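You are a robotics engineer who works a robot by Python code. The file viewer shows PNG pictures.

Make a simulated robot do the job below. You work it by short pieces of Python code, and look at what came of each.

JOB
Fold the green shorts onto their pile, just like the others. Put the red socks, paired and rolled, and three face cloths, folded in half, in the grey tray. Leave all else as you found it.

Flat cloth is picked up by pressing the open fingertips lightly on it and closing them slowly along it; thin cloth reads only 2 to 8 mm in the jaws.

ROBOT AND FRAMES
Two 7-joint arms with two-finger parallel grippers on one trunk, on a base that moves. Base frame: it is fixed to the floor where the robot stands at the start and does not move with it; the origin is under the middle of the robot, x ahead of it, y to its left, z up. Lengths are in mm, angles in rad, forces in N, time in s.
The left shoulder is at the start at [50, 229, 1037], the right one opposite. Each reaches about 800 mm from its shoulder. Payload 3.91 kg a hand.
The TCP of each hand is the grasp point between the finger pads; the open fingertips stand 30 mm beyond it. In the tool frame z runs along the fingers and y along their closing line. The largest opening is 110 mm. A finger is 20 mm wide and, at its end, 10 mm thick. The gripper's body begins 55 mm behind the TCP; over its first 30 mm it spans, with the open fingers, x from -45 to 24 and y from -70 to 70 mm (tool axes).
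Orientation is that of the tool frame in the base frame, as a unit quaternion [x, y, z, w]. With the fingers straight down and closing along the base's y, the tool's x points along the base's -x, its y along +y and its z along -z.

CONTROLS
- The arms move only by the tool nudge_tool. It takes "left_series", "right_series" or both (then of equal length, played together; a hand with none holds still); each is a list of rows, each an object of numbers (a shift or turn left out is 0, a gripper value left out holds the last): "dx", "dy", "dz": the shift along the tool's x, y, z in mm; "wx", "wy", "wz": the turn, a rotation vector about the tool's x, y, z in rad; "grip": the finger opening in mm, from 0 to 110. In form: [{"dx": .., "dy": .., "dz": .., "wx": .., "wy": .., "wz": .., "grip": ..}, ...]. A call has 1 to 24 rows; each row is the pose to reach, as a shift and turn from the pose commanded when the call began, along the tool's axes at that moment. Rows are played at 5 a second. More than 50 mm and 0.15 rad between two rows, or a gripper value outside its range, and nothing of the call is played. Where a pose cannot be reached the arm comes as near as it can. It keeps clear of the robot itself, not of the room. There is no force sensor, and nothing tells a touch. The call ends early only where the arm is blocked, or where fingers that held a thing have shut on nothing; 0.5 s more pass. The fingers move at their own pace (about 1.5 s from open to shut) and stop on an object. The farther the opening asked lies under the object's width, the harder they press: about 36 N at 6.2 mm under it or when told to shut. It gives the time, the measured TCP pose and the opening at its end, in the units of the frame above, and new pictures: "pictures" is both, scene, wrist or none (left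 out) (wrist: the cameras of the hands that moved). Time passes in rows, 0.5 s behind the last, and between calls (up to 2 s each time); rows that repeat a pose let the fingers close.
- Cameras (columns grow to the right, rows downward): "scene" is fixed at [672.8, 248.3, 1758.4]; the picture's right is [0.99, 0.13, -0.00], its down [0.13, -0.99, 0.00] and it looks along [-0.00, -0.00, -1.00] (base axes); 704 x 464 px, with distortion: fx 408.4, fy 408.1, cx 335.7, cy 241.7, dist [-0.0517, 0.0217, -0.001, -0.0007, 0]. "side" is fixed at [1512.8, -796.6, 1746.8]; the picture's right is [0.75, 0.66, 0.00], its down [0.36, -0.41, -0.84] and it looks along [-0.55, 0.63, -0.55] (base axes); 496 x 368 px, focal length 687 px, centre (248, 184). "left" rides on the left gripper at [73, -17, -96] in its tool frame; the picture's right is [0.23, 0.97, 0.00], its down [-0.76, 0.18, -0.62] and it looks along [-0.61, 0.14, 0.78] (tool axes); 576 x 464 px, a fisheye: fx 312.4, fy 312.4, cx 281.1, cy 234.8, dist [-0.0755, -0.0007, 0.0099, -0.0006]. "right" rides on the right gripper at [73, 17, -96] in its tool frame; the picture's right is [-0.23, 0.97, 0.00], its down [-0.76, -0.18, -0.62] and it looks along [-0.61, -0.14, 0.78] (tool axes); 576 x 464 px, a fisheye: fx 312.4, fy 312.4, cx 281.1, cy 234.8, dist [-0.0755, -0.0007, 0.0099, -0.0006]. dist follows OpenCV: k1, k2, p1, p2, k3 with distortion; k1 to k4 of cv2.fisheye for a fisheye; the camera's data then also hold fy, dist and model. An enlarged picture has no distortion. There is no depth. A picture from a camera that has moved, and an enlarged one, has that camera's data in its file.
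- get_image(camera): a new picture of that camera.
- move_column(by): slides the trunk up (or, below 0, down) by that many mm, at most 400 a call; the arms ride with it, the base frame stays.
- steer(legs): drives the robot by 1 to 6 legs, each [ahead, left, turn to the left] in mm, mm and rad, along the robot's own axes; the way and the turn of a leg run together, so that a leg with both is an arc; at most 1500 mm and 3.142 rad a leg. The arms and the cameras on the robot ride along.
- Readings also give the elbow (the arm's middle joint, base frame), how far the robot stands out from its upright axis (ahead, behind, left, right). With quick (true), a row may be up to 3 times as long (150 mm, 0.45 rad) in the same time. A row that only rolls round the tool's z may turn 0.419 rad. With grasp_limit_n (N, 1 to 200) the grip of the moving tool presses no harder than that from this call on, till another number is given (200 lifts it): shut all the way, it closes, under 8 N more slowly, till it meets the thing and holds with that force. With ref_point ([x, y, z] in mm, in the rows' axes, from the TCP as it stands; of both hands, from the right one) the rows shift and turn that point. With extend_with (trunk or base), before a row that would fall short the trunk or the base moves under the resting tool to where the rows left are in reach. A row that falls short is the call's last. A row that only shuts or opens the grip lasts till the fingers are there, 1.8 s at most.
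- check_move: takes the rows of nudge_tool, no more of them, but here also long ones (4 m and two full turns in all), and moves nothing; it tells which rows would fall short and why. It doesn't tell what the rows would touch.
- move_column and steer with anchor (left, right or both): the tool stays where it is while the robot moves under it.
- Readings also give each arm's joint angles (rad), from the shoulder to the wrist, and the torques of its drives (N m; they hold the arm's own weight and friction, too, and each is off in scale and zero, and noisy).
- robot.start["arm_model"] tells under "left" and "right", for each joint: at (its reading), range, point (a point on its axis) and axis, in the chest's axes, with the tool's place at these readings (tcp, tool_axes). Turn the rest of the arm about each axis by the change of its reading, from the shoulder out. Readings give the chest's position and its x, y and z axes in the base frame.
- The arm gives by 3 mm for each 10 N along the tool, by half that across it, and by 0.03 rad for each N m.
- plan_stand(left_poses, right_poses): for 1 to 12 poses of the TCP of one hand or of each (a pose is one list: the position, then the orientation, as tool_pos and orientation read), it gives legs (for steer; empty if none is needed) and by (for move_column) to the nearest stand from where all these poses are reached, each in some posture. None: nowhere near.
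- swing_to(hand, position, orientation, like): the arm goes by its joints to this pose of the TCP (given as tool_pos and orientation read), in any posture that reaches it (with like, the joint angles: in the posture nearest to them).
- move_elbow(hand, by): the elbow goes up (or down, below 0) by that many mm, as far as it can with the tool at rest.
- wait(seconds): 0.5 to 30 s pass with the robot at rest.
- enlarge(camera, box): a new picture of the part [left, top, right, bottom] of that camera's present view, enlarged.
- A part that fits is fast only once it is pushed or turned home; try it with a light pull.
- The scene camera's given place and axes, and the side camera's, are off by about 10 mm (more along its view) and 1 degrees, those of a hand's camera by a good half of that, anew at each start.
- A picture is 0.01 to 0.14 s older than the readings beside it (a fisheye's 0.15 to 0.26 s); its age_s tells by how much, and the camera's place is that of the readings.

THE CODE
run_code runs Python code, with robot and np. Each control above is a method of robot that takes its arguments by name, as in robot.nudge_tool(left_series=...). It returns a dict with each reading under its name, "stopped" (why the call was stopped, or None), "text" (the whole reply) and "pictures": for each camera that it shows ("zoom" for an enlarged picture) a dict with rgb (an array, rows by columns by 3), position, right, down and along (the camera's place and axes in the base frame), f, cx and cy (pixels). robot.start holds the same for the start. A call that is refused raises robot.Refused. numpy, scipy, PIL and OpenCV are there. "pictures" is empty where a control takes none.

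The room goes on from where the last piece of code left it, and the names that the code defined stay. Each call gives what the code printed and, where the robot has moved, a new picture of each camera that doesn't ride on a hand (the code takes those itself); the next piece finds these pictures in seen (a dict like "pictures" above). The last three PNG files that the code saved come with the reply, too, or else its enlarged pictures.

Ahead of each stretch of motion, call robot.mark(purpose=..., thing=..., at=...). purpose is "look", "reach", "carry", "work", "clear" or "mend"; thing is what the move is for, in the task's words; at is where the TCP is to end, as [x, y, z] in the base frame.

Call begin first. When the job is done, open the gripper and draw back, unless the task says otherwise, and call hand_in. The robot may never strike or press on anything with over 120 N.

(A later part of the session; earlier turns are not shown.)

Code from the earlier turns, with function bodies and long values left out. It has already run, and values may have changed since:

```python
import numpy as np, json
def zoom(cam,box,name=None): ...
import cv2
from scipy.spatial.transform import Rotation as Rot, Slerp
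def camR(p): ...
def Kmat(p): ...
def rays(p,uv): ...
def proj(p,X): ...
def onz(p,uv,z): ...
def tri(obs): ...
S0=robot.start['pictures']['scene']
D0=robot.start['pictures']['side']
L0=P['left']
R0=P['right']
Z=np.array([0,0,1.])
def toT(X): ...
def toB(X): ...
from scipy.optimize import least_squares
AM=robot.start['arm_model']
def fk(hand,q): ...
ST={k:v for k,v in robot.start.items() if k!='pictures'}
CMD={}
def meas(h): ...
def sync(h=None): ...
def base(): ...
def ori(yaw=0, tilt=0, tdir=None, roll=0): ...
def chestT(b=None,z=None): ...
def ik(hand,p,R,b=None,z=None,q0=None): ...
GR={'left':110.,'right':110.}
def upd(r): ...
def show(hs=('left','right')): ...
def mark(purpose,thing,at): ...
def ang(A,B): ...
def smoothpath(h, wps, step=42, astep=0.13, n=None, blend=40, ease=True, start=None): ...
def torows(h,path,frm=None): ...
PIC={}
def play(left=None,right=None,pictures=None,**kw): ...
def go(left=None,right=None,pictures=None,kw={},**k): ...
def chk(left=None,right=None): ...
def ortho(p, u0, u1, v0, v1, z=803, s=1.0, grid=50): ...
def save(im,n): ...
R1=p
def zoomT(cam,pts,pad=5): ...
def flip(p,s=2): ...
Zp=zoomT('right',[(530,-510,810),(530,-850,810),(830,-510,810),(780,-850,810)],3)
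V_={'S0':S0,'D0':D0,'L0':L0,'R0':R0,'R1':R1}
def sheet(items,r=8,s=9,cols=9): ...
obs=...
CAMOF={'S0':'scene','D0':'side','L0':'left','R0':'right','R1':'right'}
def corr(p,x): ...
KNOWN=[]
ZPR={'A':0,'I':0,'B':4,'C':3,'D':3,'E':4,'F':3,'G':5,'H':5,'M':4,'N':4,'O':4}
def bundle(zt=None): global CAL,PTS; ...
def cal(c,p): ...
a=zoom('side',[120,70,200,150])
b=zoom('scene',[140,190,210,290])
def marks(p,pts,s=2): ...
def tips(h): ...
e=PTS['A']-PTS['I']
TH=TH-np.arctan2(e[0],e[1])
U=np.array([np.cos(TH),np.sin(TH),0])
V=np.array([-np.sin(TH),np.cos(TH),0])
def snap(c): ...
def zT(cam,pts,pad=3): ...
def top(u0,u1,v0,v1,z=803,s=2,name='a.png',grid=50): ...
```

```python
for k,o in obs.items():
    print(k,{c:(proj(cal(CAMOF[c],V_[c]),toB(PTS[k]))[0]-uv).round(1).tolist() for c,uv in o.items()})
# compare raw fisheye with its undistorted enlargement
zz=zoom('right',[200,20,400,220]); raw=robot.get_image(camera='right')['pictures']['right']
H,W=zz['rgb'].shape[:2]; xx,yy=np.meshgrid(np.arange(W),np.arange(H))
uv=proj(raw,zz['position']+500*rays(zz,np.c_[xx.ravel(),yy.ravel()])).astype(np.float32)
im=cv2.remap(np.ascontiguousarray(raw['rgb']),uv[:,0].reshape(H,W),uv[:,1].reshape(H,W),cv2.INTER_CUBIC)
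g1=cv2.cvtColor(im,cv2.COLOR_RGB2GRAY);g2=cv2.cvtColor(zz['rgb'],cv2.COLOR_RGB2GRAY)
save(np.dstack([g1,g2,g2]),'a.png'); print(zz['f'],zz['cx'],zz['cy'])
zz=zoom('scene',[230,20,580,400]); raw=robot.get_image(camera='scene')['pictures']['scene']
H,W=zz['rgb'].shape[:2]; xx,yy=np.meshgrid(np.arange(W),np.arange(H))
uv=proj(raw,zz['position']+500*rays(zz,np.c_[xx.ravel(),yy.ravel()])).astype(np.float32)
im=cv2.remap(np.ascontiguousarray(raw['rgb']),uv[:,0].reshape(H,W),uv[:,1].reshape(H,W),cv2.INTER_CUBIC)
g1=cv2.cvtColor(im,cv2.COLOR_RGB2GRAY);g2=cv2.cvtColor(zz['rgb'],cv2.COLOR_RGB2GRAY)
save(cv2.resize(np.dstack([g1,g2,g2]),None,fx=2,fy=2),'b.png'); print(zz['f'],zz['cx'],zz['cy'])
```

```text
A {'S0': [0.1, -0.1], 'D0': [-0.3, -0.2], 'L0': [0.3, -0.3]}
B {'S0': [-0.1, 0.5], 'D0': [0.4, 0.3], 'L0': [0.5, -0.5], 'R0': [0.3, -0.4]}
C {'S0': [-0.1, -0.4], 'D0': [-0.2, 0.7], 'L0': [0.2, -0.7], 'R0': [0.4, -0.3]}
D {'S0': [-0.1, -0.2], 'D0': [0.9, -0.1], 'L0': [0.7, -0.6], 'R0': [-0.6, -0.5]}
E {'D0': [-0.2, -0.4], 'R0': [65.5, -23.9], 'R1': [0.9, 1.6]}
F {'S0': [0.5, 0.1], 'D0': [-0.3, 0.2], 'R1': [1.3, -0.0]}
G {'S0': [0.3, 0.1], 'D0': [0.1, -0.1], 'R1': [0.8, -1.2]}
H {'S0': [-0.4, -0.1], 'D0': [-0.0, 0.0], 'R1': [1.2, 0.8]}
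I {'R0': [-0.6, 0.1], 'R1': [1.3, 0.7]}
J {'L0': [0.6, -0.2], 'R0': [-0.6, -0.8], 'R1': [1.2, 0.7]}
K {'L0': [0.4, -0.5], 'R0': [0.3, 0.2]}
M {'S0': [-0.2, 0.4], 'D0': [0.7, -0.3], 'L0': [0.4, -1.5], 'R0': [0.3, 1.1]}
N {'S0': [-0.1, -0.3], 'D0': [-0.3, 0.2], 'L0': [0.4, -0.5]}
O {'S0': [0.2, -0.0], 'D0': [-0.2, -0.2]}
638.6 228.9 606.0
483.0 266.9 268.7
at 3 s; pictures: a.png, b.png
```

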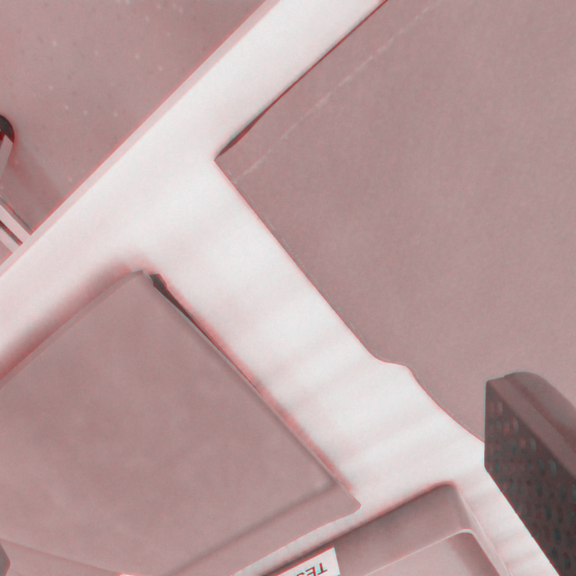

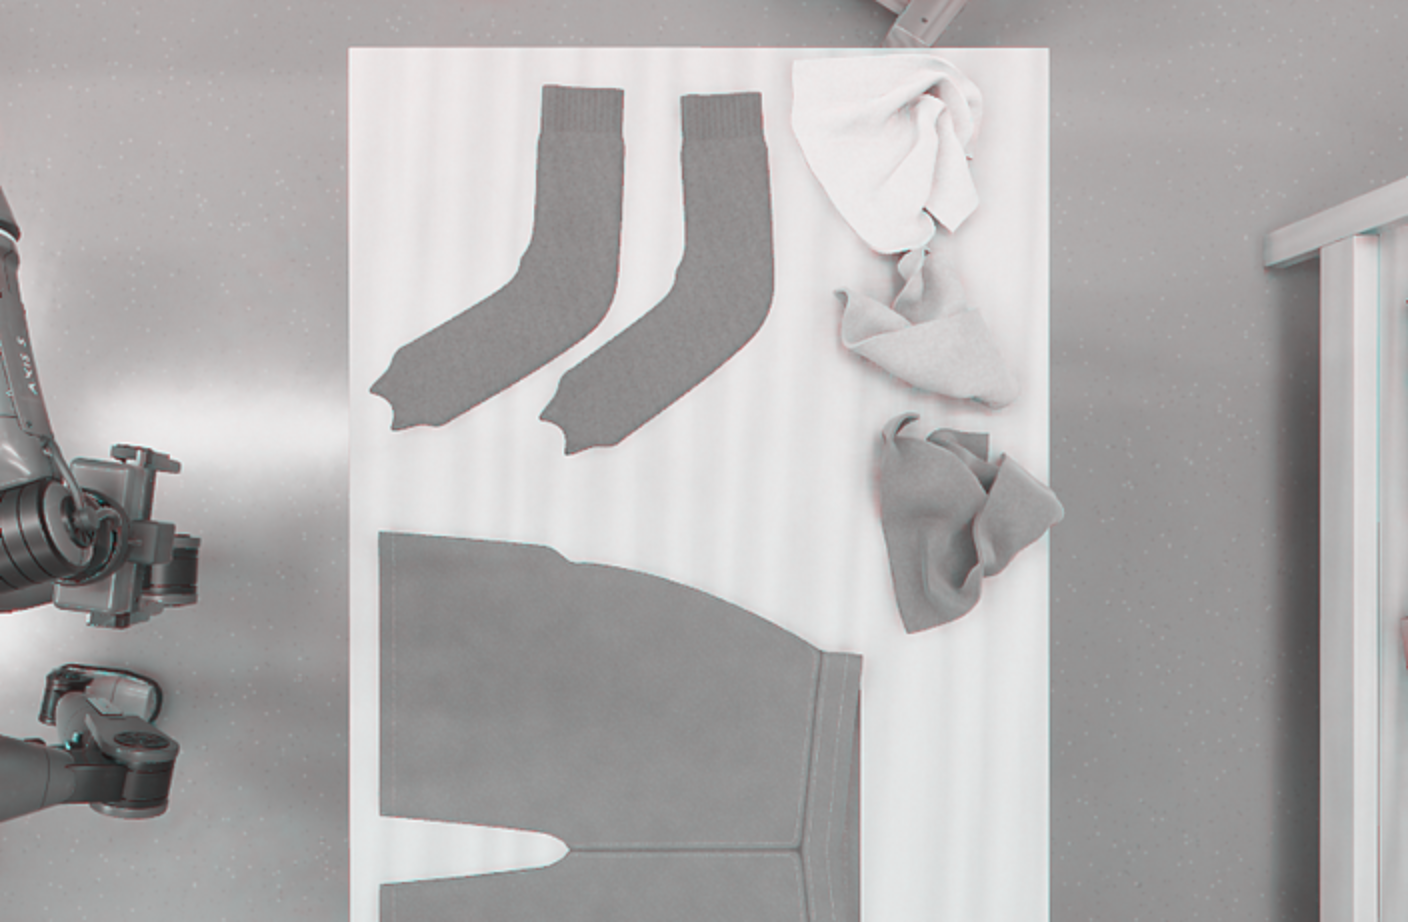

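```python
del obs['E']['R0']
bundle()
c=cal('scene',S0); print(c['position'],c['right'],c['down'],c['along'],np.arctan2(c['right'][1],c['right'][0]))
c=cal('side',D0); print(c['position'],c['right'],c['down'],c['along'])
c=cal('scene',zz)
print(toT(onz(c,[(174.3,23.3),(524.3,23.3),(524.3,455),(174.3,455)],800)))
```

```text
cost 18.14636440175269 table z 798.6131260633769
scene [1.598 0.807 0.347] [0.337 0.146 0.738]
side [-1.254  0.085  1.499] [0.012 0.485 0.312]
left [ 0.22  -2.832  1.606] [0.206 0.474 0.009]
right [ 1.161  2.304 -1.723] [-0.085  0.672  0.201]
A [515.  657.7 798.6]
B [544.4 175.4 806.5]
C [ 544.  -105.3  802.2]
D [ 543.3 -173.2  802.3]
E [ 543.  -454.2  807. ]
F [ 732.1 -139.8  801.2]
G [1020.2   51.6  809.1]
H [ 959.5 -140.6  800.3]
I [ 513.3 -852.4  798.6]
J [ 546.1 -826.4    8.5]
K [550.4 626.1   7.5]
M [535.2 315.4 802.5]
N [558.6 276.3 801.9]
O [730.4 250.9 801.7]
[ 674.486  247.701 1758.05 ] [ 0.993  0.114 -0.001] [ 0.114 -0.993 -0.002] [-0.001  0.002 -1.   ] 0.11426419467406948
[1511.06  -796.524 1745.91 ] [0.756 0.654 0.   ] [ 0.357 -0.413 -0.838] [-0.548  0.634 -0.546]
[[ 516.702  656.51   800.   ]
 [1211.593  653.081  800.   ]
 [1206.615 -203.118  800.   ]
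 [ 513.184 -200.152  800.   ]]
at 3 s; pictures: none, as the robot has not moved
```

```python
ZT=799.5
def segd(a,b,c,d):
    t=np.linspace(0,1,15)[:,None]; A=a+(b-a)*t; B=c+(d-c)*t
    return np.linalg.norm(A[:,None]-B[None],axis=2).min()
def ori2(yaw=0,fwd=0,side=0):
    # yaw about vertical, then fingers lean fwd (towards +u) and side (towards +v)
    return Rot.from_euler('x',np.radians(side)).as_matrix()@ori(yaw,fwd,0)
def tcp(tip,R): return np.array(tip,float)-30*R[:,2]
def elbow_ik(hand,p,R,b,z,sw=25,q0=None):
    c,Rc=chestT(b,z); sg=1 if hand=='left' else -1
    S=c+Rc@np.array([50,229*sg,0]); W=p-190*R[:,2]; d=W-S; L=np.linalg.norm(d); n=d/L
    o=np.cross(Z,n)*sg; o/=np.linalg.norm(o); up=np.cross(n,o)*sg
    a=(310.6**2-300.6**2+L*L)/(2*L); r=np.sqrt(max(0,310.6**2-a*a))
    E=S+n*a+r*(o*np.cos(np.radians(sw))+up*np.sin(np.radians(sw)))
    pc=Rc.T@(p-c); Rr=Rc.T@R; Ec=Rc.T@(E-c); rg=np.array(AM[hand]['range'])
    q0=np.array(ST[hand+'_joint angles'] if q0 is None else q0); lo=rg[:,0]+.03;hi=rg[:,1]-.03; lo[6]=-9;hi[6]=9
    def f(q):
        P_,R_,pts=fk(hand,q); return np.r_[P_-pc,200*Rot.from_matrix(R_@Rr.T).as_rotvec(),.05*(pts[3]-Ec)]
    s=least_squares(f,np.clip(q0,lo+.001,hi-.001),bounds=(lo,hi),max_nfev=50)
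    pts=fk(hand,s.x)[2]@Rc.T+c
    return dict(q=s.x,err=np.linalg.norm(s.fun[:6]),L=L,S=S,E=pts[3],W=W,p=p,R=R,c=c,Rc=Rc)
def caps(k,h):
    cam=k['p']+k['R']@np.array([73,-17 if h=='left' else 17,-96])
    return [(k['S'],k['E'],58),(k['E'],k['W'],48),(k['W'],k['p']-80*k['R'][:,2],55),(cam,cam,25),(k['p']+k['R']@np.array([0,55,-75]),k['p']+k['R']@np.array([0,-55,-75]),30)]
def evalcfg(b,z,left=None,right=None,sw=25):
    K={h:elbow_ik(h,np.array(x[0],float),x[1],b,z,sw) for h,x in(('left',left),('right',right)) if x is not None}; s=''
    for h,k in K.items():
        body=min(segd(a,b_,k['c']+k['Rc']@np.array([10,0,-90]),k['c']+k['Rc']@np.array([10,0,0]))-r-180 for a,b_,r in caps(k,h)[1:])
        s+=f"{h[0]}: L{k['L']:.0f} e{k['err']:.0f} body{body:.0f} q{k['q'].round(1)} "
    if len(K)==2: s+='arms %.0f'%min(segd(a,b_,c,d)-r-r2 for a,b_,r in caps(K['left'],'left') for c,d,r2 in caps(K['right'],'right'))
    print(b,z,s)
Rl0=ori2(0,25,0);Rr0=ori2(0,0,0); Rl1=ori2(0,30,25);Rr1=ori2(0,0,35)
for z in (1037,1150):
  for b in [(250,100,-.65),(250,150,-.65),(250,50,-.65),(250,100,-.8),(250,100,-.45)]:
    evalcfg(b,z,(tcp((960,40,800),Rl0),Rl0),(tcp((585,150,800),Rr0),Rr0))
  for b in [(250,-200,-.65),(250,-250,-.65),(250,-250,-.45),(250,-300,-.3)]:
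    evalcfg(b,z,(tcp((960,-315,825),Rl1),Rl1),(tcp((585,-420,825),Rr1),Rr1))
```

```text
(250, 100, -0.65) 1037 l: L489 e0 body288 q[ 1.9  0.8 -2.2  1.4  1.4 -1.1  1.3] r: L507 e38 body55 q[ 1.5 -0.4 -1.6  1.5 -1.7  1.5 -1.9] arms 16
(250, 150, -0.65) 1037 l: L512 e0 body275 q[ 1.8  0.7 -2.1  1.3  1.4 -1.1  1.3] r: L483 e5 body51 q[ 1.6 -0.4 -1.6  1.5 -1.6  1.5 -1.9] arms 42
(250, 50, -0.65) 1037 l: L469 e0 body297 q[ 2.   0.9 -2.3  1.5  1.4 -1.   1.3] r: L535 e72 body46 q[ 1.4 -0.4 -1.6  1.6 -1.7  1.4 -1.8] arms -11
(250, 100, -0.8) 1037 l: L458 e0 body303 q[ 2.1  1.  -2.4  1.6  1.4 -1.1  1.4] r: L526 e69 body40 q[ 1.4 -0.4 -1.6  1.6 -1.7  1.4 -2. ] arms -2
(250, 100, -0.45) 1037 l: L533 e0 body253 q[ 1.8  0.5 -2.1  1.2  1.5 -1.1  1.2] r: L479 e0 body59 q[ 1.8 -0.4 -1.8  1.5 -1.3  1.3 -1.8] arms 25
(250, -200, -0.65) 1037 l: L548 e0 body246 q[ 1.7  0.4 -2.1  1.1  1.3 -1.5  1.2] r: L455 e0 body168 q[ 1.8  0.4 -2.   1.6 -0.7  1.  -3. ] arms 181
(250, -250, -0.65) 1037 l: L518 e0 body265 q[ 1.8  0.6 -2.1  1.3  1.2 -1.5  1.2] r: L443 e0 body133 q[ 1.8  0.3 -2.   1.7 -0.7  0.9 -2.8] arms 181
(250, -250, -0.45) 1037 l: L564 e0 body219 q[ 1.7  0.2 -2.   0.9  1.3 -1.4  1.1] r: L397 e0 body133 q[ 1.9  0.5 -2.1  1.9 -0.8  0.8 -2.7] arms 179
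(250, -300, -0.3) 1037 l: L571 e0 body203 q[ 1.7  0.1 -2.   0.9  1.3 -1.4  1. ] r: L357 e0 body103 q[ 2.   0.6 -2.1  2.  -0.9  0.7 -2.5] arms 168
(250, 100, -0.65) 1150 l: L510 e0 body284 q[ 1.6  0.8 -2.1  1.3  1.2 -0.9  1.4] r: L523 e32 body36 q[ 1.  -0.4 -1.6  1.4 -2.1  1.6 -2. ] arms 55
(250, 150, -0.65) 1150 l: L533 e0 body269 q[ 1.5  0.6 -2.1  1.2  1.3 -1.   1.4] r: L500 e3 body56 q[ 1.2 -0.4 -1.7  1.4 -1.9  1.5 -2. ] arms 71
(250, 50, -0.65) 1150 l: L491 e0 body296 q[ 1.6  0.9 -2.1  1.4  1.2 -0.9  1.4] r: L550 e64 body22 q[ 0.9 -0.4 -1.6  1.5 -2.2  1.5 -2. ] arms 40
(250, 100, -0.8) 1150 l: L481 e0 body303 q[ 1.6  1.  -2.2  1.5  1.2 -0.9  1.5] r: L541 e59 body17 q[ 0.9 -0.4 -1.6  1.5 -2.3  1.5 -2.1] arms 48
(250, 100, -0.45) 1150 l: L553 e0 body245 q[ 1.5  0.4 -2.1  1.   1.4 -0.9  1.2] r: L496 e1 body69 q[ 1.4 -0.4 -1.8  1.4 -1.7  1.3 -1.8] arms 51
(250, -200, -0.65) 1150 l: L567 e0 body236 q[ 1.5  0.4 -2.   0.9  1.2 -1.4  1.2] r: L476 e0 body187 q[ 1.6  0.3 -2.1  1.5 -0.8  0.9 -3.1] arms 181
(250, -250, -0.65) 1150 l: L538 e0 body259 q[ 1.5  0.5 -2.1  1.1  1.1 -1.4  1.3] r: L465 e0 body154 q[ 1.6  0.2 -2.1  1.5 -0.8  0.8 -2.9] arms 181
(250, -250, -0.45) 1150 l: L583 e0 body205 q[ 1.5  0.2 -2.1  0.7  1.2 -1.3  1.1] r: L421 e0 body154 q[ 1.7  0.5 -2.2  1.8 -0.9  0.7 -2.8] arms 178
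(250, -300, -0.3) 1150 l: L590 e0 body186 q[ 1.5  0.  -2.1  0.7  1.2 -1.2  1. ] r: L384 e0 body126 q[ 1.7  0.6 -2.2  1.9 -1.1  0.5 -2.5] arms 167
at 3 s; pictures: none, as the robot has not moved
```

```python
Rl0=ori2(0,25,0);Rr0=ori2(0,0,0); Rl1=ori2(0,32,20);Rr1=ori2(0,0,35)
evalcfg((270,140,-.48),1115,(tcp((930,60,800),Rl0),Rl0),(tcp((590,150,800),Rr0),Rr0))
evalcfg((270,-150,-.48),1115,(tcp((930,-315,820),Rl1),Rl1),(tcp((590,-403,825),Rr1),Rr1))
def leg(b0,b1):
    d=Rot.from_euler('z',-b0[2]).as_matrix()[:2,:2]@(np.array(b1[:2])-b0[:2]); t=b1[2]-b0[2]
    if abs(t)>1e-3: d=np.linalg.solve(np.array([[np.sin(t),-(1-np.cos(t))],[1-np.cos(t),np.sin(t)]])/t,d)
    return [round(float(d[0]),1),round(float(d[1]),1),round(float(t),4)]
def ride(h,b1):
    b0=base(); Rz=Rot.from_euler('z',b1[2]-b0[2]).as_matrix(); p=meas(h)[0]
    return Rz@(p-np.r_[b0[:2],0])+np.r_[b1[:2],0]
def drive(*bs,**kw):
    b=base(); legs=[]
    for b1 in bs: legs.append(leg(b,b1)); b=np.array(b1,float)
    r=upd(robot.steer(legs=legs,**kw)); sync(); return r
def column(by,**kw):
    r=upd(robot.move_column(by=float(by),**kw)); sync(); return r
b1=(270,140,-.48)
mark('reach','green shorts',ride('left',b1)+[0,0,80])
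column(80); r=drive(b1); print(r['text']); show()
```

```text
(270, 140, -0.48) 1115 l: L505 e0 body256 q[ 1.6  0.5 -2.1  1.3  1.3 -1.   1.5] r: L459 e0 body55 q[ 1.7 -0.3 -2.   1.6 -1.4  1.1 -1.8] arms 81
(270, -150, -0.48) 1115 l: L580 e0 body184 q[ 1.5  0.  -2.   0.8  1.2 -1.4  1.3] r: L425 e0 body193 q[ 1.7  0.7 -2.2  1.7 -0.8  0.9 -3. ] arms 142
t: 6.6
left_tool_pos: [666.4, 241.7, 1041.6]
left_orientation: [0.181, 0.983, 0.001, 0.002]
left_finger_gap: 110.0
left_joint angles: [1.962, 0.998, -1.609, 2.138, 1.902, -1.7, 1.154]
left_joint torques: [8.93, -1.83, 4.5, -1.91, -0.03, 0.01, 0.02]
left_elbow: [631.2, 537.1, 1185.9]
right_tool_pos: [637.1, -386.9, 1209.2]
right_orientation: [0.326, 0.936, -0.045, 0.123]
right_finger_gap: 110.0
right_joint angles: [2.265, 0.745, -1.873, 1.031, -1.377, 1.763, -2.597]
right_joint torques: [13.75, -2.61, 4.95, -1.94, 0.06, -0.16, 0.03]
right_elbow: [329.0, -315.1, 1266.1]
trunk travel left (down, up): [-337.0, 166.0]
robot x, y, heading: [254.2, 166.3, -0.362]
stands out: [590.0, 300.0, 540.0, 490.0]
chest position: [255.2, 167.0, 1116.9]
chest axes: [[0.9358, -0.3524, -0.0004], [0.3524, 0.9358, -0.0001], [0.0004, -0.0001, 1.0]]
left [ 690.4  161.  1041.6] cmd [ 690.4  161.  1041.6] z [ 0.  0. -1.] y [0.46 0.89 0.  ] gap 110.0 q [1.962, 0.998, -1.609, 2.138, 1.902, -1.7, 1.154] elb [ 690.  458. 1186.]
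right [ 586.7 -459.7 1209.2] cmd [ 586.7 -459.7 1209.2] z [ 0.18 -0.19 -0.97] y [ 0.71  0.7  -0.  ] gap 110.0 q [2.265, 0.745, -1.873, 1.031, -1.377, 1.763, -2.597] elb [ 289. -352. 1266.]
base [272.121 134.994  -0.481] chest z 1116.9 t 6.6
at 7 s; pictures: scene, side
```

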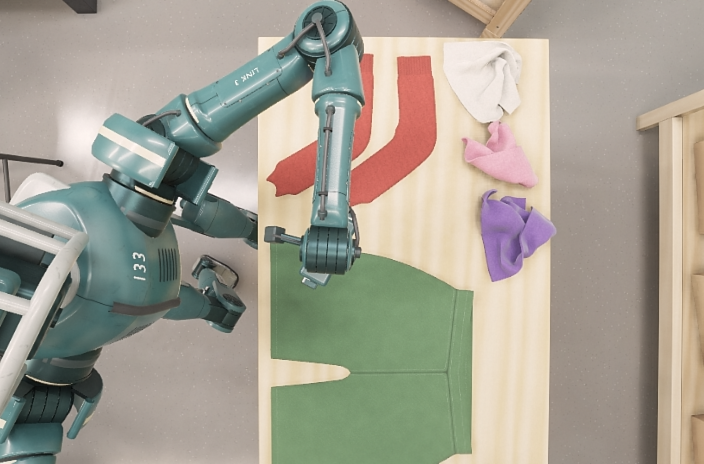

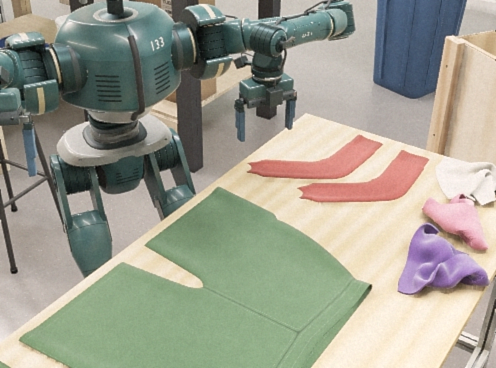

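```python
R2=robot.get_image(camera='right')['pictures']['right']; PIC['right']=R2
Z2=zoomT('right',[(530,-500,810),(530,-850,810),(830,-500,810),(780,-850,810)],3)
def fixgrip(h,path):
    # leave out unchanged or tiny changes of the opening
    out=[];last=GR[h]; gend=path[-1][2]
    for p,R,g in path:
        if g is None or abs(g-last)<3 or (gend is not None and 0<abs(g-gend)<3): out.append((p,R,None))
        else: out.append((p,R,g)); last=g
    return out
_play=play
def play(left=None,right=None,pictures=None,**kw):
    ps={h:fixgrip(h,x) for h,x in(('left',left),('right',right)) if x}
    N=max(len(x) for x in ps.values())
    for h in ps: ps[h]+=[(ps[h][-1][0],ps[h][-1][1],None)]*(N-len(ps[h]))
    r=_play(pictures=pictures,**ps,**kw)
    for h in ps:
        gs=[x[2] for x in ps[h] if x[2] is not None]
        if gs and not r.get('stopped'): GR[h]=gs[-1]
    return r
def low(R):  # how far the lowest fingertip corner lies under the tip centre (closed)
    return 9*abs(R[2,0])
def at(u,v,h,R): return tcp((u,v,ZT+h+low(R)),R)
L=[(at(900,85,110,Rl0),Rl0,60),(at(930,75,25,Rl0),Rl0,60)]
Rr=[(at(600,-60,200,Rr0),ori2(-10,5,0),70),(at(590,150,90,Rr0),Rr0,55),(at(590,159.5,25,Rr0),Rr0,55)]
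pl=smoothpath('left',L,n=15); pr=smoothpath('right',Rr,step=46); print(len(pr))
r=robot.check_move(left_series=torows('left',pl+[pl[-1]]*(len(pr)-15)),right_series=torows('right',pr)); print(r['text'])
if 'every row is in reach' in r['text']:
    mark('reach','green shorts',L[-1][0]); play(left=pl,right=pr); show()
    save(np.hstack([flip(snap('left'),1.3),flip(snap('right'),1.3)]),'a.png')
save(flip(Z2),'b.png')
```

```text
18
every row is in reach
left [917.   75.  855.8] cmd [917.3  75.  855.5] z [ 0.42  0.   -0.91] y [-0.  1.  0.] gap 60.5 q [1.566, 0.632, -1.85, 1.424, 1.164, -1.19, 1.412] elb [ 732.  345. 1110.]
right [589.2 160.7 855.9] cmd [590.  159.5 854.5] z [-0.  0. -1.] y [0. 1. 0.] gap 55.5 q [1.747, -0.354, -1.918, 1.574, -1.391, 1.164, -1.754] elb [ 519. -109. 1160.]
base [271.712 134.942  -0.481] chest z 1117.3 t 10.7
at 11 s; pictures: scene, side, a.png, b.png
```

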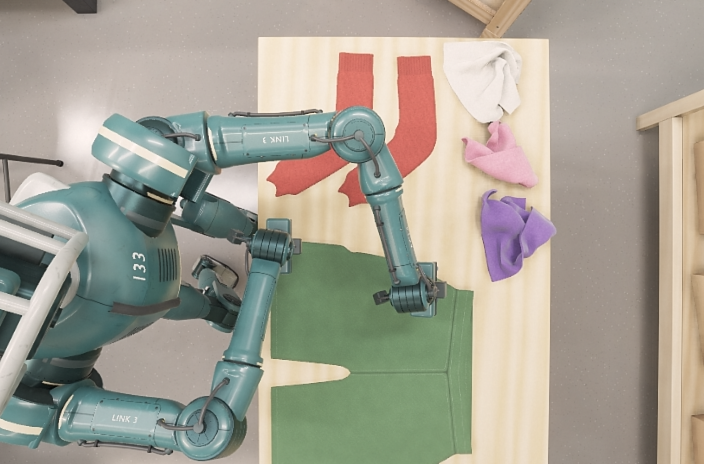

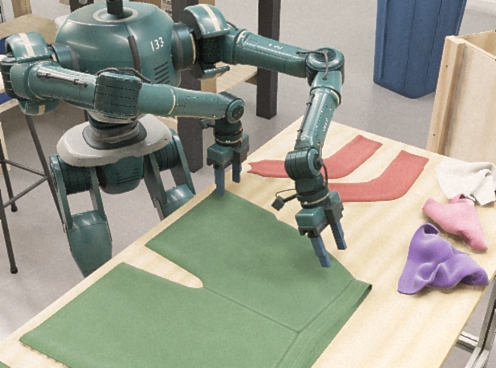

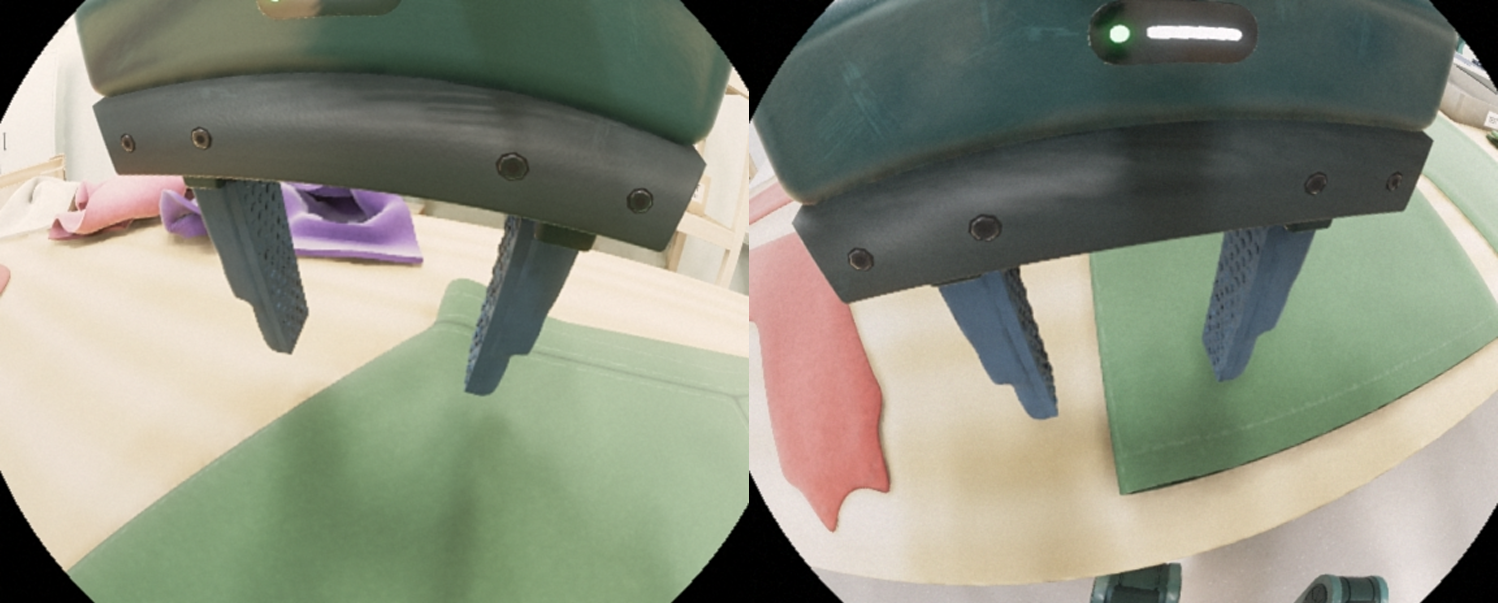

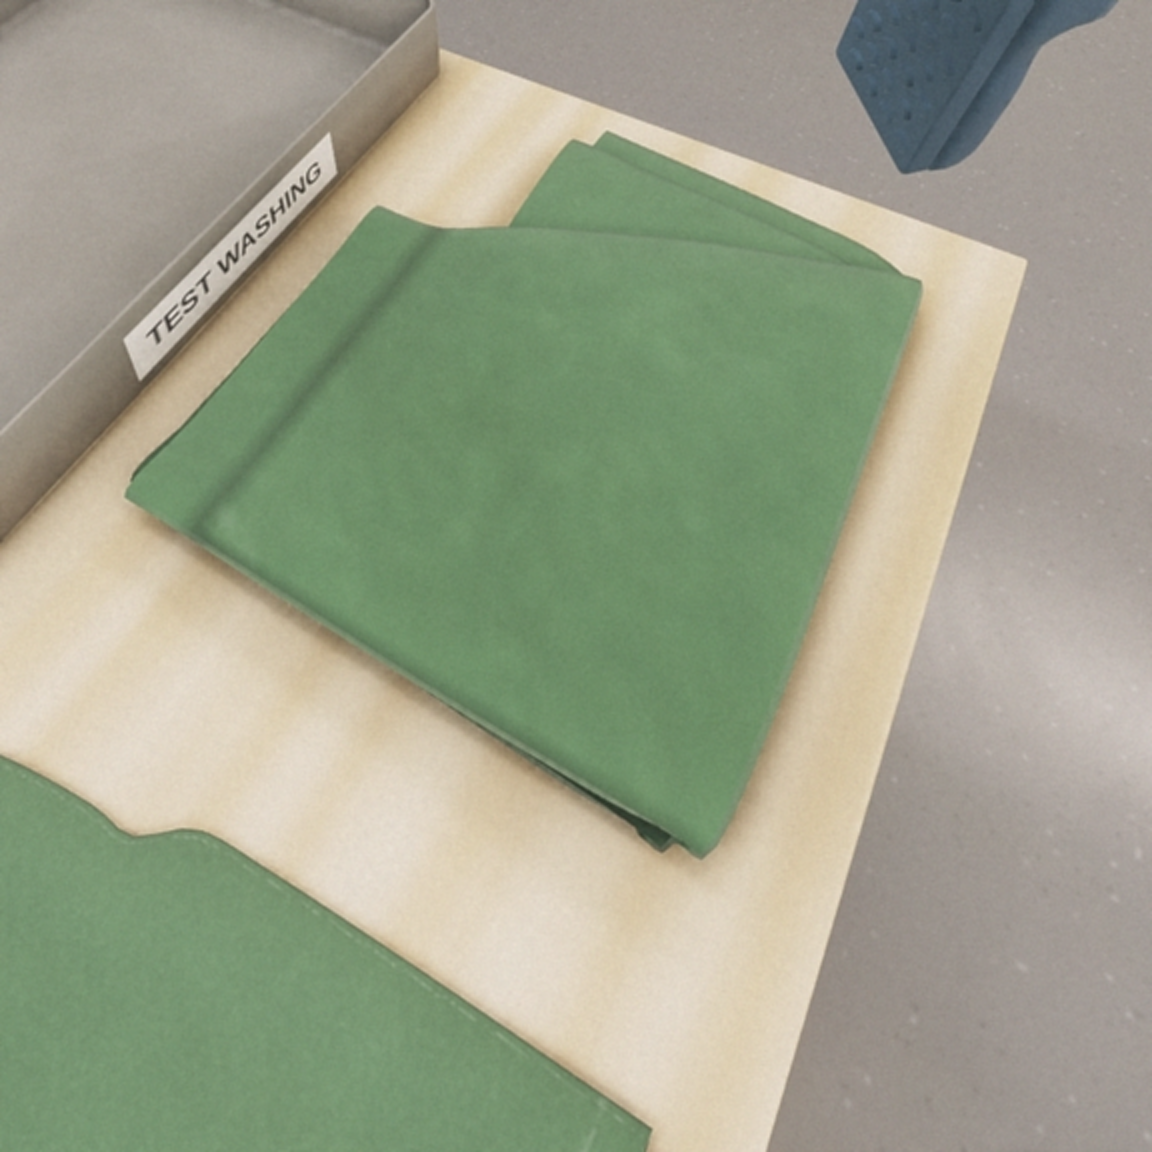

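```python
a=ortho(snap('left'),860,1040,-10,160,805,3.5,20); b=ortho(snap('right'),510,690,80,250,805,3.5,20)
save(np.hstack([a,b]),'a.png')
def unflip(x,y,s=2,W=576,H=576): return (W-1-((x+.5)/s-.5),H-1-((y+.5)/s-.5))
A=cal('right',Zp);B=cal('right',Z2)
for n,p1,p2 in [('waist L',(91,370),(124,496)),('waist R',(391,208),(379,206)),('fold L',(478,783),(701,858)),('fold R',(932,397),(922,281)),('hem1',(606,195),(573,141)),('hem2',(642,196),(607,131)),('table',(1083,416),(1027,260)),('hemE',(348,977),(652,1130)),('label',(366,135),(330,133))]:
    X,e=tri([(A,unflip(*p1)),(B,unflip(*p2))]); print(n,toT(X).round(),e)
print(ST['left_joint torques'],ST['right_joint torques'])
```

```text
waist L [ 823. -511.  812.] [2.7, 2.7]
waist R [ 816. -698.  821.] [2.1, 2.1]
fold L [ 555. -518.  820.] [3.4, 3.4]
fold R [ 553. -788.  821.] [1.8, 1.8]
hem1 [ 747. -796.  819.] [3.1, 3.1]
hem2 [ 734. -812.  817.] [2.1, 2.1]
table [ 511. -843.  805.] [2.7, 2.7]
hemE [ 543. -453.  801.] [2.9, 2.9]
label [ 860. -717.  839.] [2.3, 2.3]
[13.16, 0.13, 4.89, -0.97, -0.59, 0.28, 0.05] [10.38, 3.87, 6.03, -1.03, 0.16, 0.11, 0.18]
at 11 s; pictures: a.png
```

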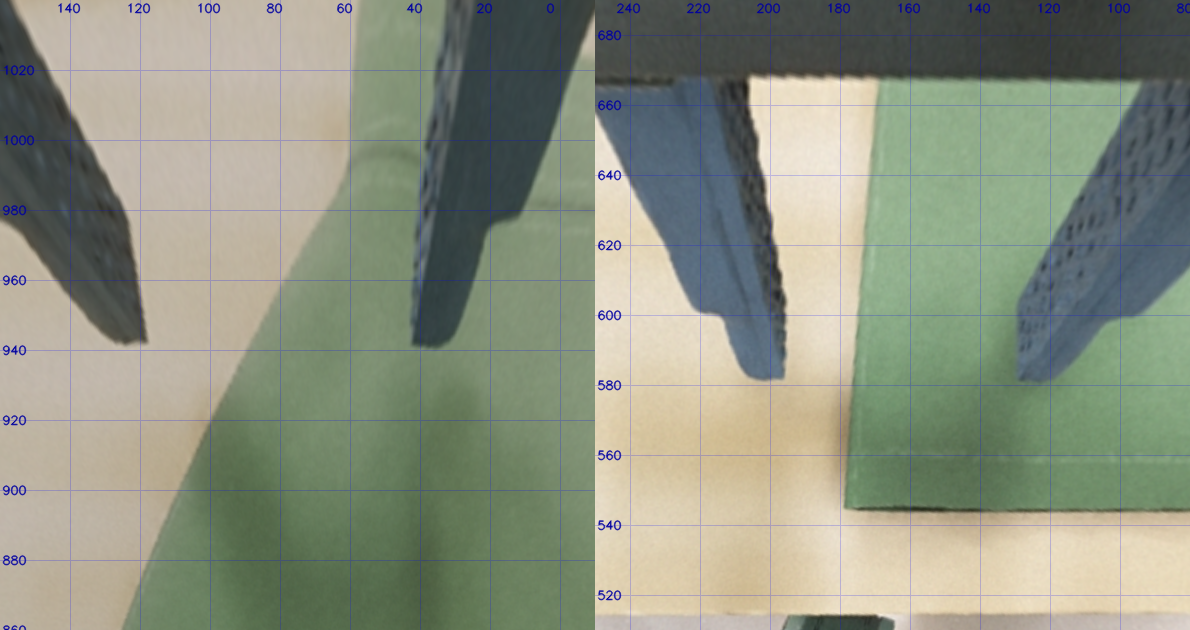

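```python
def jac(h):
    q=np.array(ST[h+'_joint angles']); p0,R0_,_=fk(h,q); J=np.zeros((6,7))
    for i in range(7):
        d=q.copy(); d[i]+=1e-4; p,R,_=fk(h,d); J[:3,i]=(p-p0)/1e-4/1000; J[3:,i]=Rot.from_matrix(R@R0_.T).as_rotvec()/1e-4
    return J
def tq(h): return np.array(ST[h+'_joint torques'])
def force(h,t0):
    J=jac(h); f=np.linalg.lstsq(J[:3].T,-(tq(h)-t0),rcond=None)[0]; return (chestT()[1]@f).round(1)
T0={h:tq(h) for h in GR}
L=[(at(930,80,8,Rl0),Rl0),(at(930,80,-1,Rl0),Rl0)]; Rr=[(at(590,160,8,Rr0),Rr0),(at(590,160,-1,Rr0),Rr0)]
mark('reach','green shorts',L[-1][0])
go(left=L,right=Rr,step=8,blend=0); show()
for h in GR: print(h,force(h,T0[h]),tq(h)-T0[h])
def wz(h,box=None,s=1.2):
    p,R=meas(h); t=p+30*R[:,2]
    return flip(zT(h,[t+R@np.array([x,y,0]) for x in(-35,35) for y in(-55,55)]),s)
save(np.hstack([wz('left'),wz('right')]),'a.png')
```

```text
left [916.9  80.  835. ] cmd [917.3  80.  829.5] z [ 0.43 -0.01 -0.9 ] y [ 0.    1.   -0.01] gap 60.2 q [1.527, 0.641, -1.861, 1.419, 1.126, -1.143, 1.433] elb [ 731.  347. 1099.]
right [588.4 161.2 832.3] cmd [590.  160.  828.5] z [ 0.   -0.01 -1.  ] y [-0.    1.   -0.01] gap 55.5 q [1.632, -0.351, -1.916, 1.548, -1.501, 1.21, -1.747] elb [ 521. -112. 1127.]
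base [271.712 134.942  -0.481] chest z 1116.5 t 12.1
left [ 4.2 -1.7  5.5] [-4.38  0.05 -2.21  1.4   0.87 -0.28 -0.27]
right [-0.9 -3.3  6.3] [-0.97 -1.88 -1.25 -0.13 -0.11 -0.3  -0.14]
at 12 s; pictures: scene, side, a.png
```

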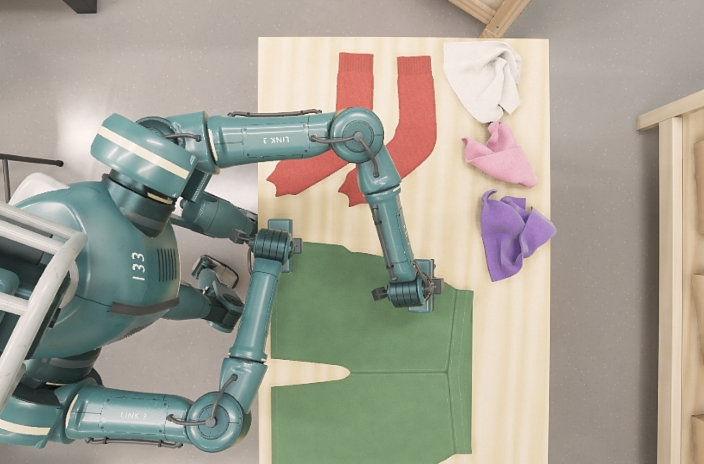

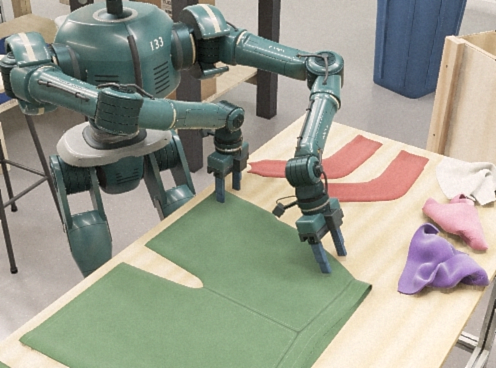

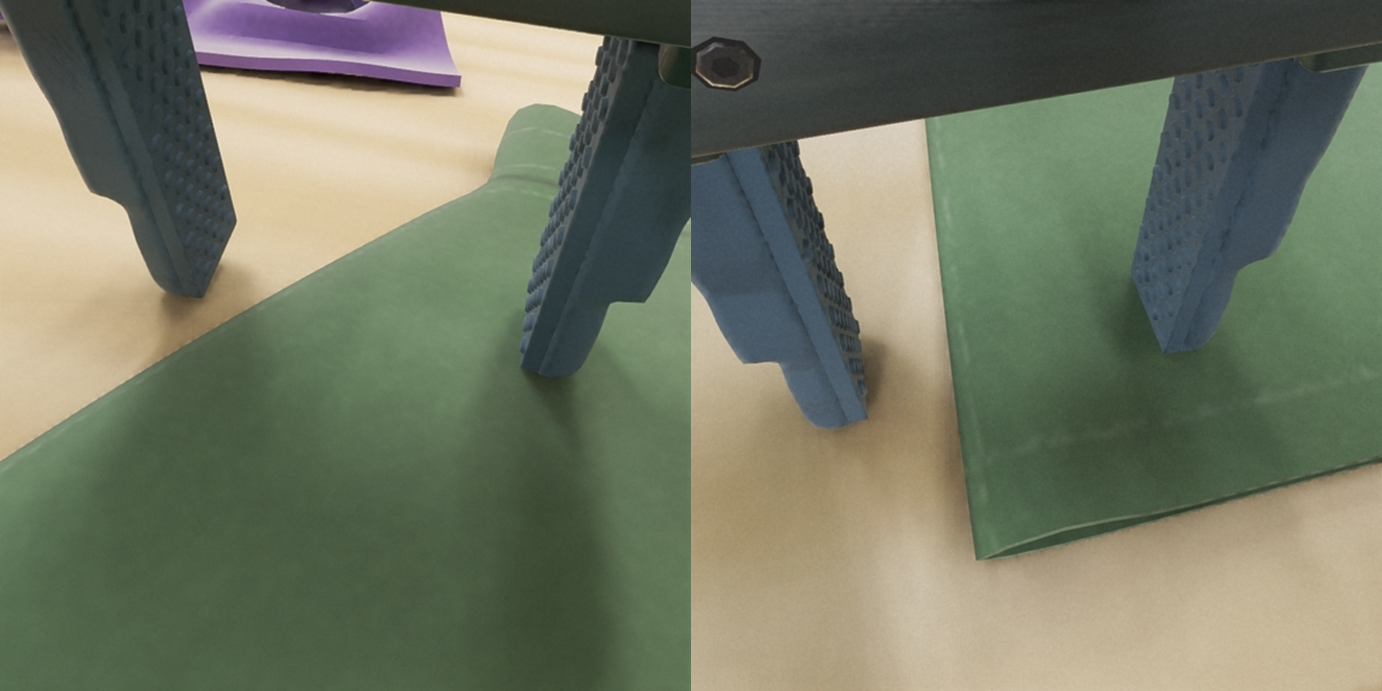

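```python
def closepath(h,shift=(0,0,0),n=7,g1=0,R1=None):
    p,R=CMD[h]; g0=GR[h]; gs=np.r_[np.linspace(g0,13,n)[1:],g1]
    sl=Slerp([0,1],Rot.from_matrix(np.array([R,R if R1 is None else R1])))
    out=[(p+np.array(shift)*min(1,(g0-g)/(g0-5)),sl(min(1,(g0-g)/(g0-5))).as_matrix(),float(g)) for g in gs]
    return out+[(out[-1][0],out[-1][1],None)]
mark('reach','green shorts',CMD['left'][0]+[0,-24,1])
play(left=closepath('left',(0,-24,1.5)),right=closepath('right',(0,-22,0))); show()
save(np.hstack([wz('left'),wz('right')]),'a.png')
def sideT(pts,name='b.png',s=2,pad=10):
    p=zT('side',pts,pad); save(cv2.resize(p['rgb'],None,fx=s,fy=s,interpolation=cv2.INTER_CUBIC),name); return p
sideT([(560,180,800),(1020,50,800),(560,50,900)])
```

```text
left [917.1  57.5 835.3] cmd [917.3  56.  831. ] z [ 0.43  0.   -0.9 ] y [-0.01  1.   -0.  ] gap 3.5 q [1.518, 0.567, -1.845, 1.353, 1.136, -1.168, 1.435] elb [ 733.  325. 1096.]
right [589.8 140.5 832.3] cmd [590.  138.  828.5] z [ 0.    0.01 -1.  ] y [0.   1.   0.01] gap 5.2 q [1.642, -0.284, -1.923, 1.606, -1.511, 1.192, -1.751] elb [ 519. -131. 1130.]
base [271.724 135.041  -0.481] chest z 1116.2 t 13.8
at 14 s; pictures: scene, side, a.png, b.png
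```

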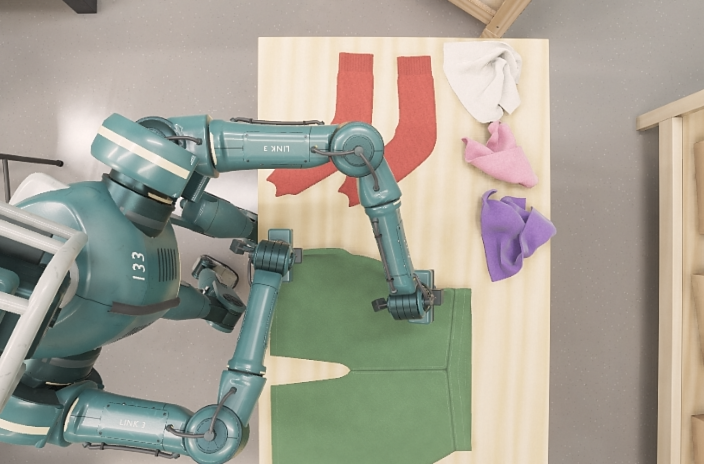

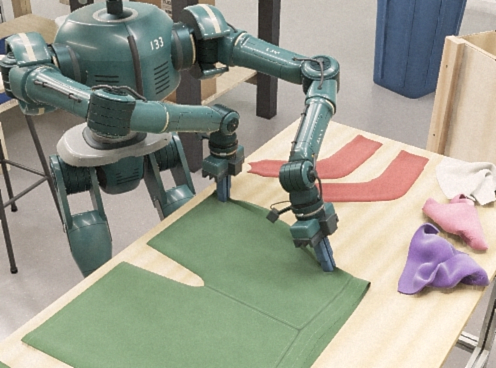

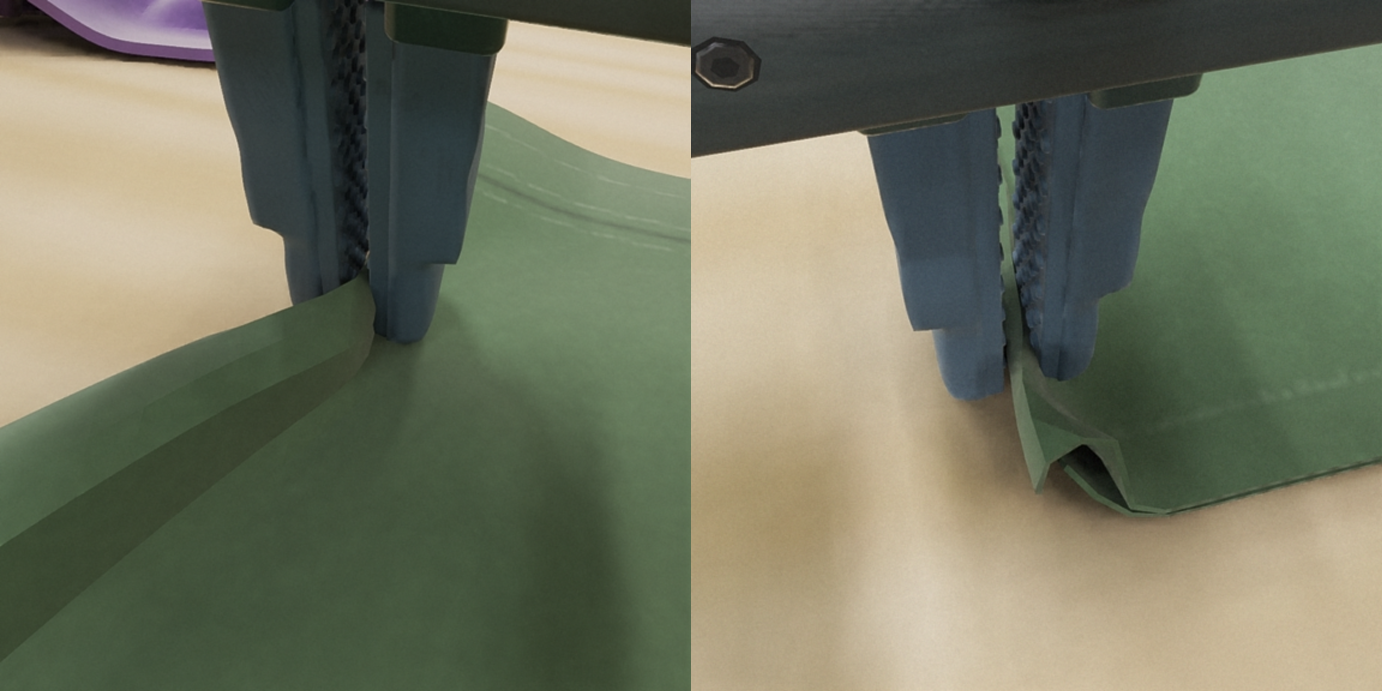

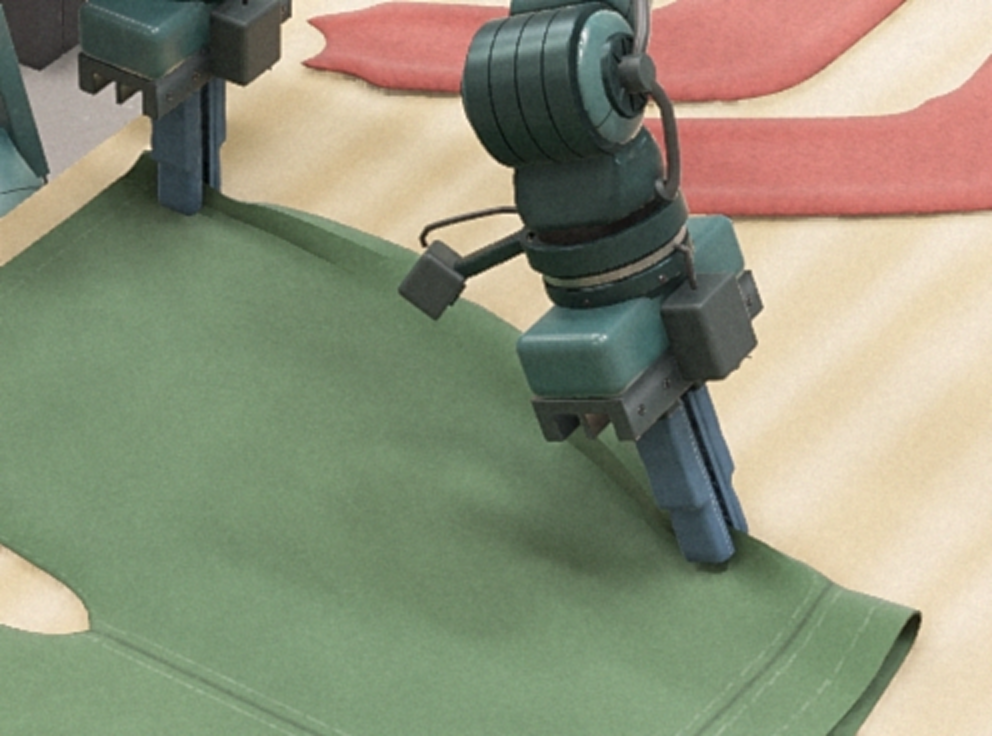

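```python
Rla=ori2(0,28,10); Rra=ori2(0,0,15)
L=[(at(930,44,50,Rl0),Rl0),(at(930,6,108,Rla),Rla)]
Rr=[(at(590,118,80,Rr0),Rr0),(at(590,70,150,Rr0),ori2(0,0,6)),(at(590,5,185,Rra),Rra)]
mark('work','green shorts',L[-1][0])
go(left=L,right=Rr,step=28); show()
save(np.hstack([flip(snap('left'),1.3),flip(snap('right'),1.3)]),'a.png')
sideT([(540,100,800),(1020,50,800),(560,0,1000),(540,-400,800),(1020,-300,800)]);
```

```text
left [915.2   1.7 937.8] cmd [915.9   1.4 937.7] z [ 0.47  0.15 -0.87] y [-0.    0.98  0.17] gap 3.5 q [1.689, 0.332, -1.833, 1.175, 1.243, -1.45, 1.325] elb [ 725.  252. 1147.]
right [ 588.8   -2.2 1013.9] cmd [ 590.    -2.8 1013.5] z [ 0.    0.26 -0.97] y [-0.    0.97  0.26] gap 4.0 q [1.808, 0.361, -1.555, 1.901, -1.203, 1.363, -2.091] elb [ 426. -304. 1186.]
base [271.712 134.942  -0.481] chest z 1116.3 t 16.2
at 17 s; pictures: scene, side, a.png, b.png
```

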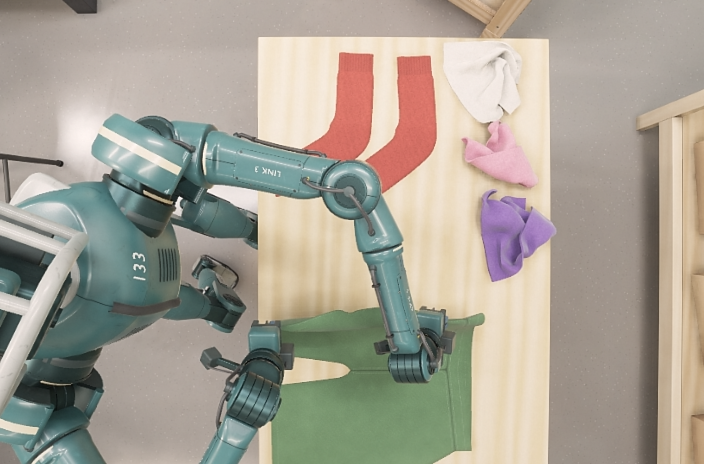

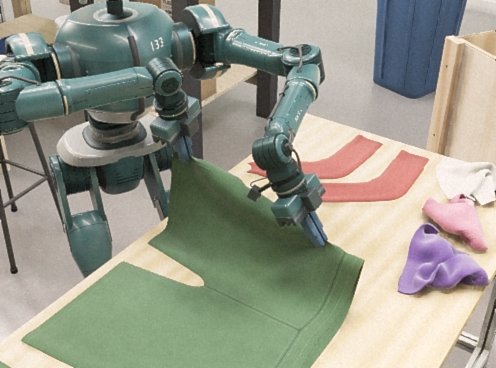

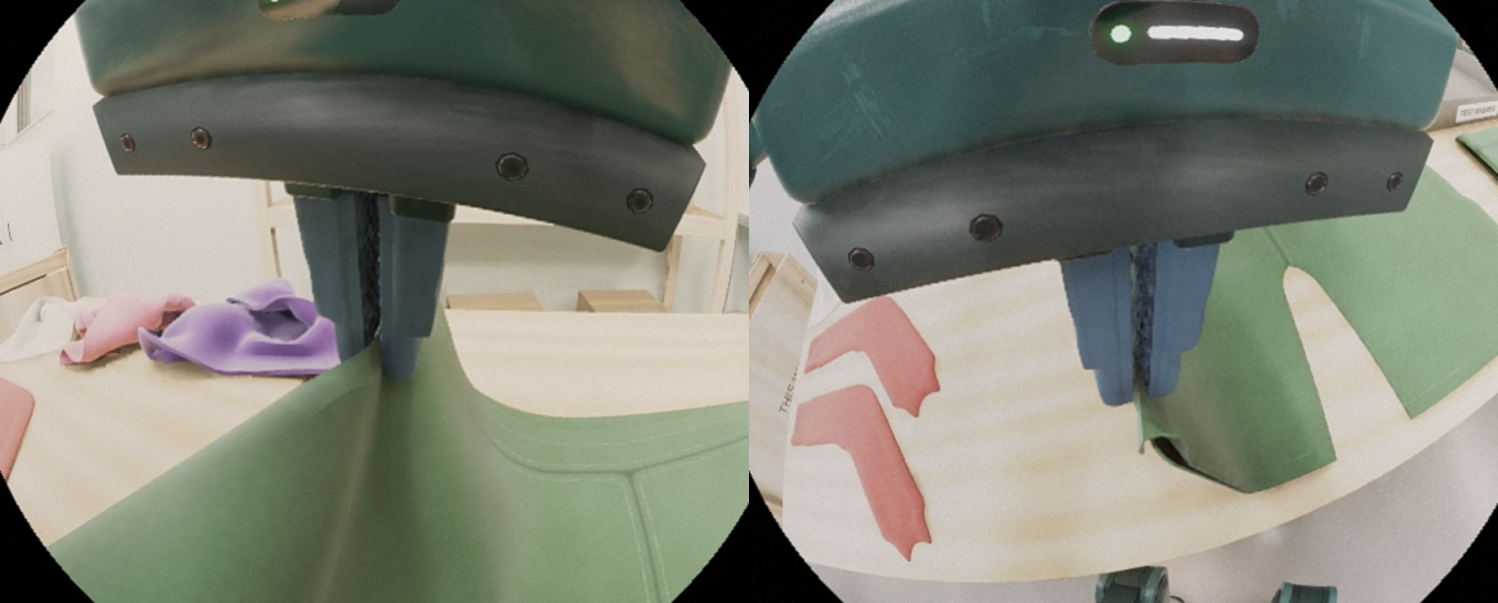

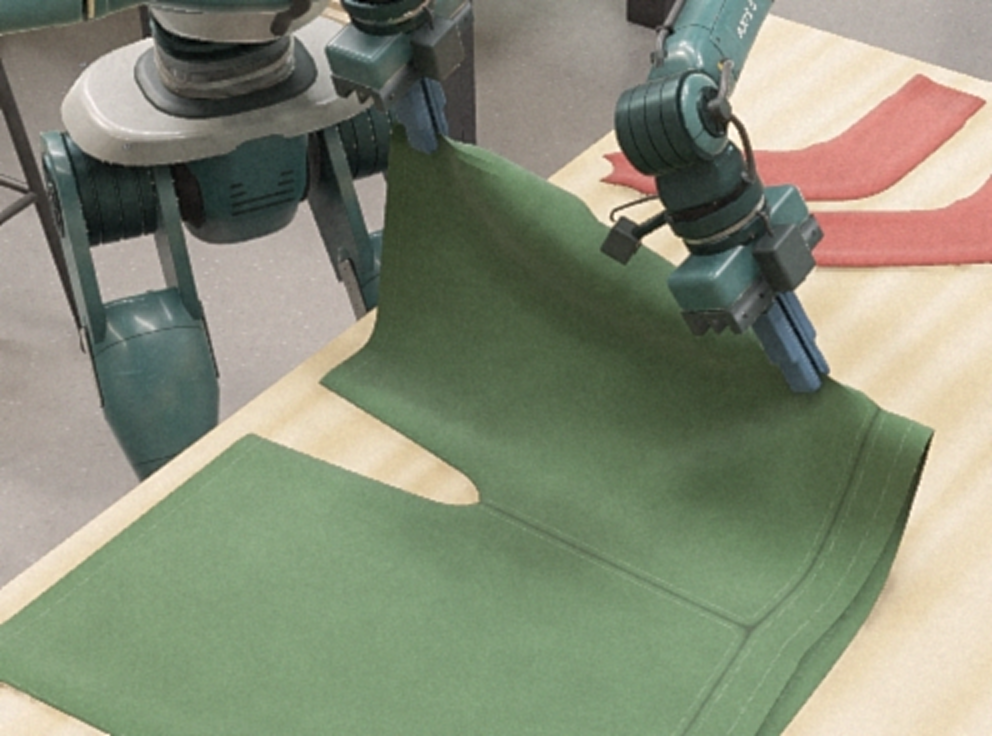

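```python
b1=(274,-142,-.481)
mark('work','green shorts',ride('left',b1))
drive(b1); show()
save(np.hstack([flip(snap('left'),1.3),flip(snap('right'),1.3)]),'a.png')
sideT([(540,-100,800),(1020,-50,800),(560,-280,1000),(540,-460,800),(1020,-340,800)]);
```

```text
left [ 919.  -273.8  938.1] cmd [ 919.  -273.8  938.1] z [ 0.47  0.15 -0.87] y [-0.    0.98  0.17] gap 3.5 q [1.691, 0.333, -1.831, 1.175, 1.243, -1.452, 1.325] elb [ 728.  -24. 1147.]
right [ 592.9 -277.7 1013.8] cmd [ 592.9 -277.7 1013.8] z [ 0.    0.26 -0.97] y [-0.    0.97  0.26] gap 4.0 q [1.808, 0.36, -1.555, 1.899, -1.204, 1.363, -2.089] elb [ 430. -580. 1186.]
base [ 278.011 -140.447   -0.48 ] chest z 1116.2 t 19.6
at 20 s; pictures: scene, side, a.png, b.png
```

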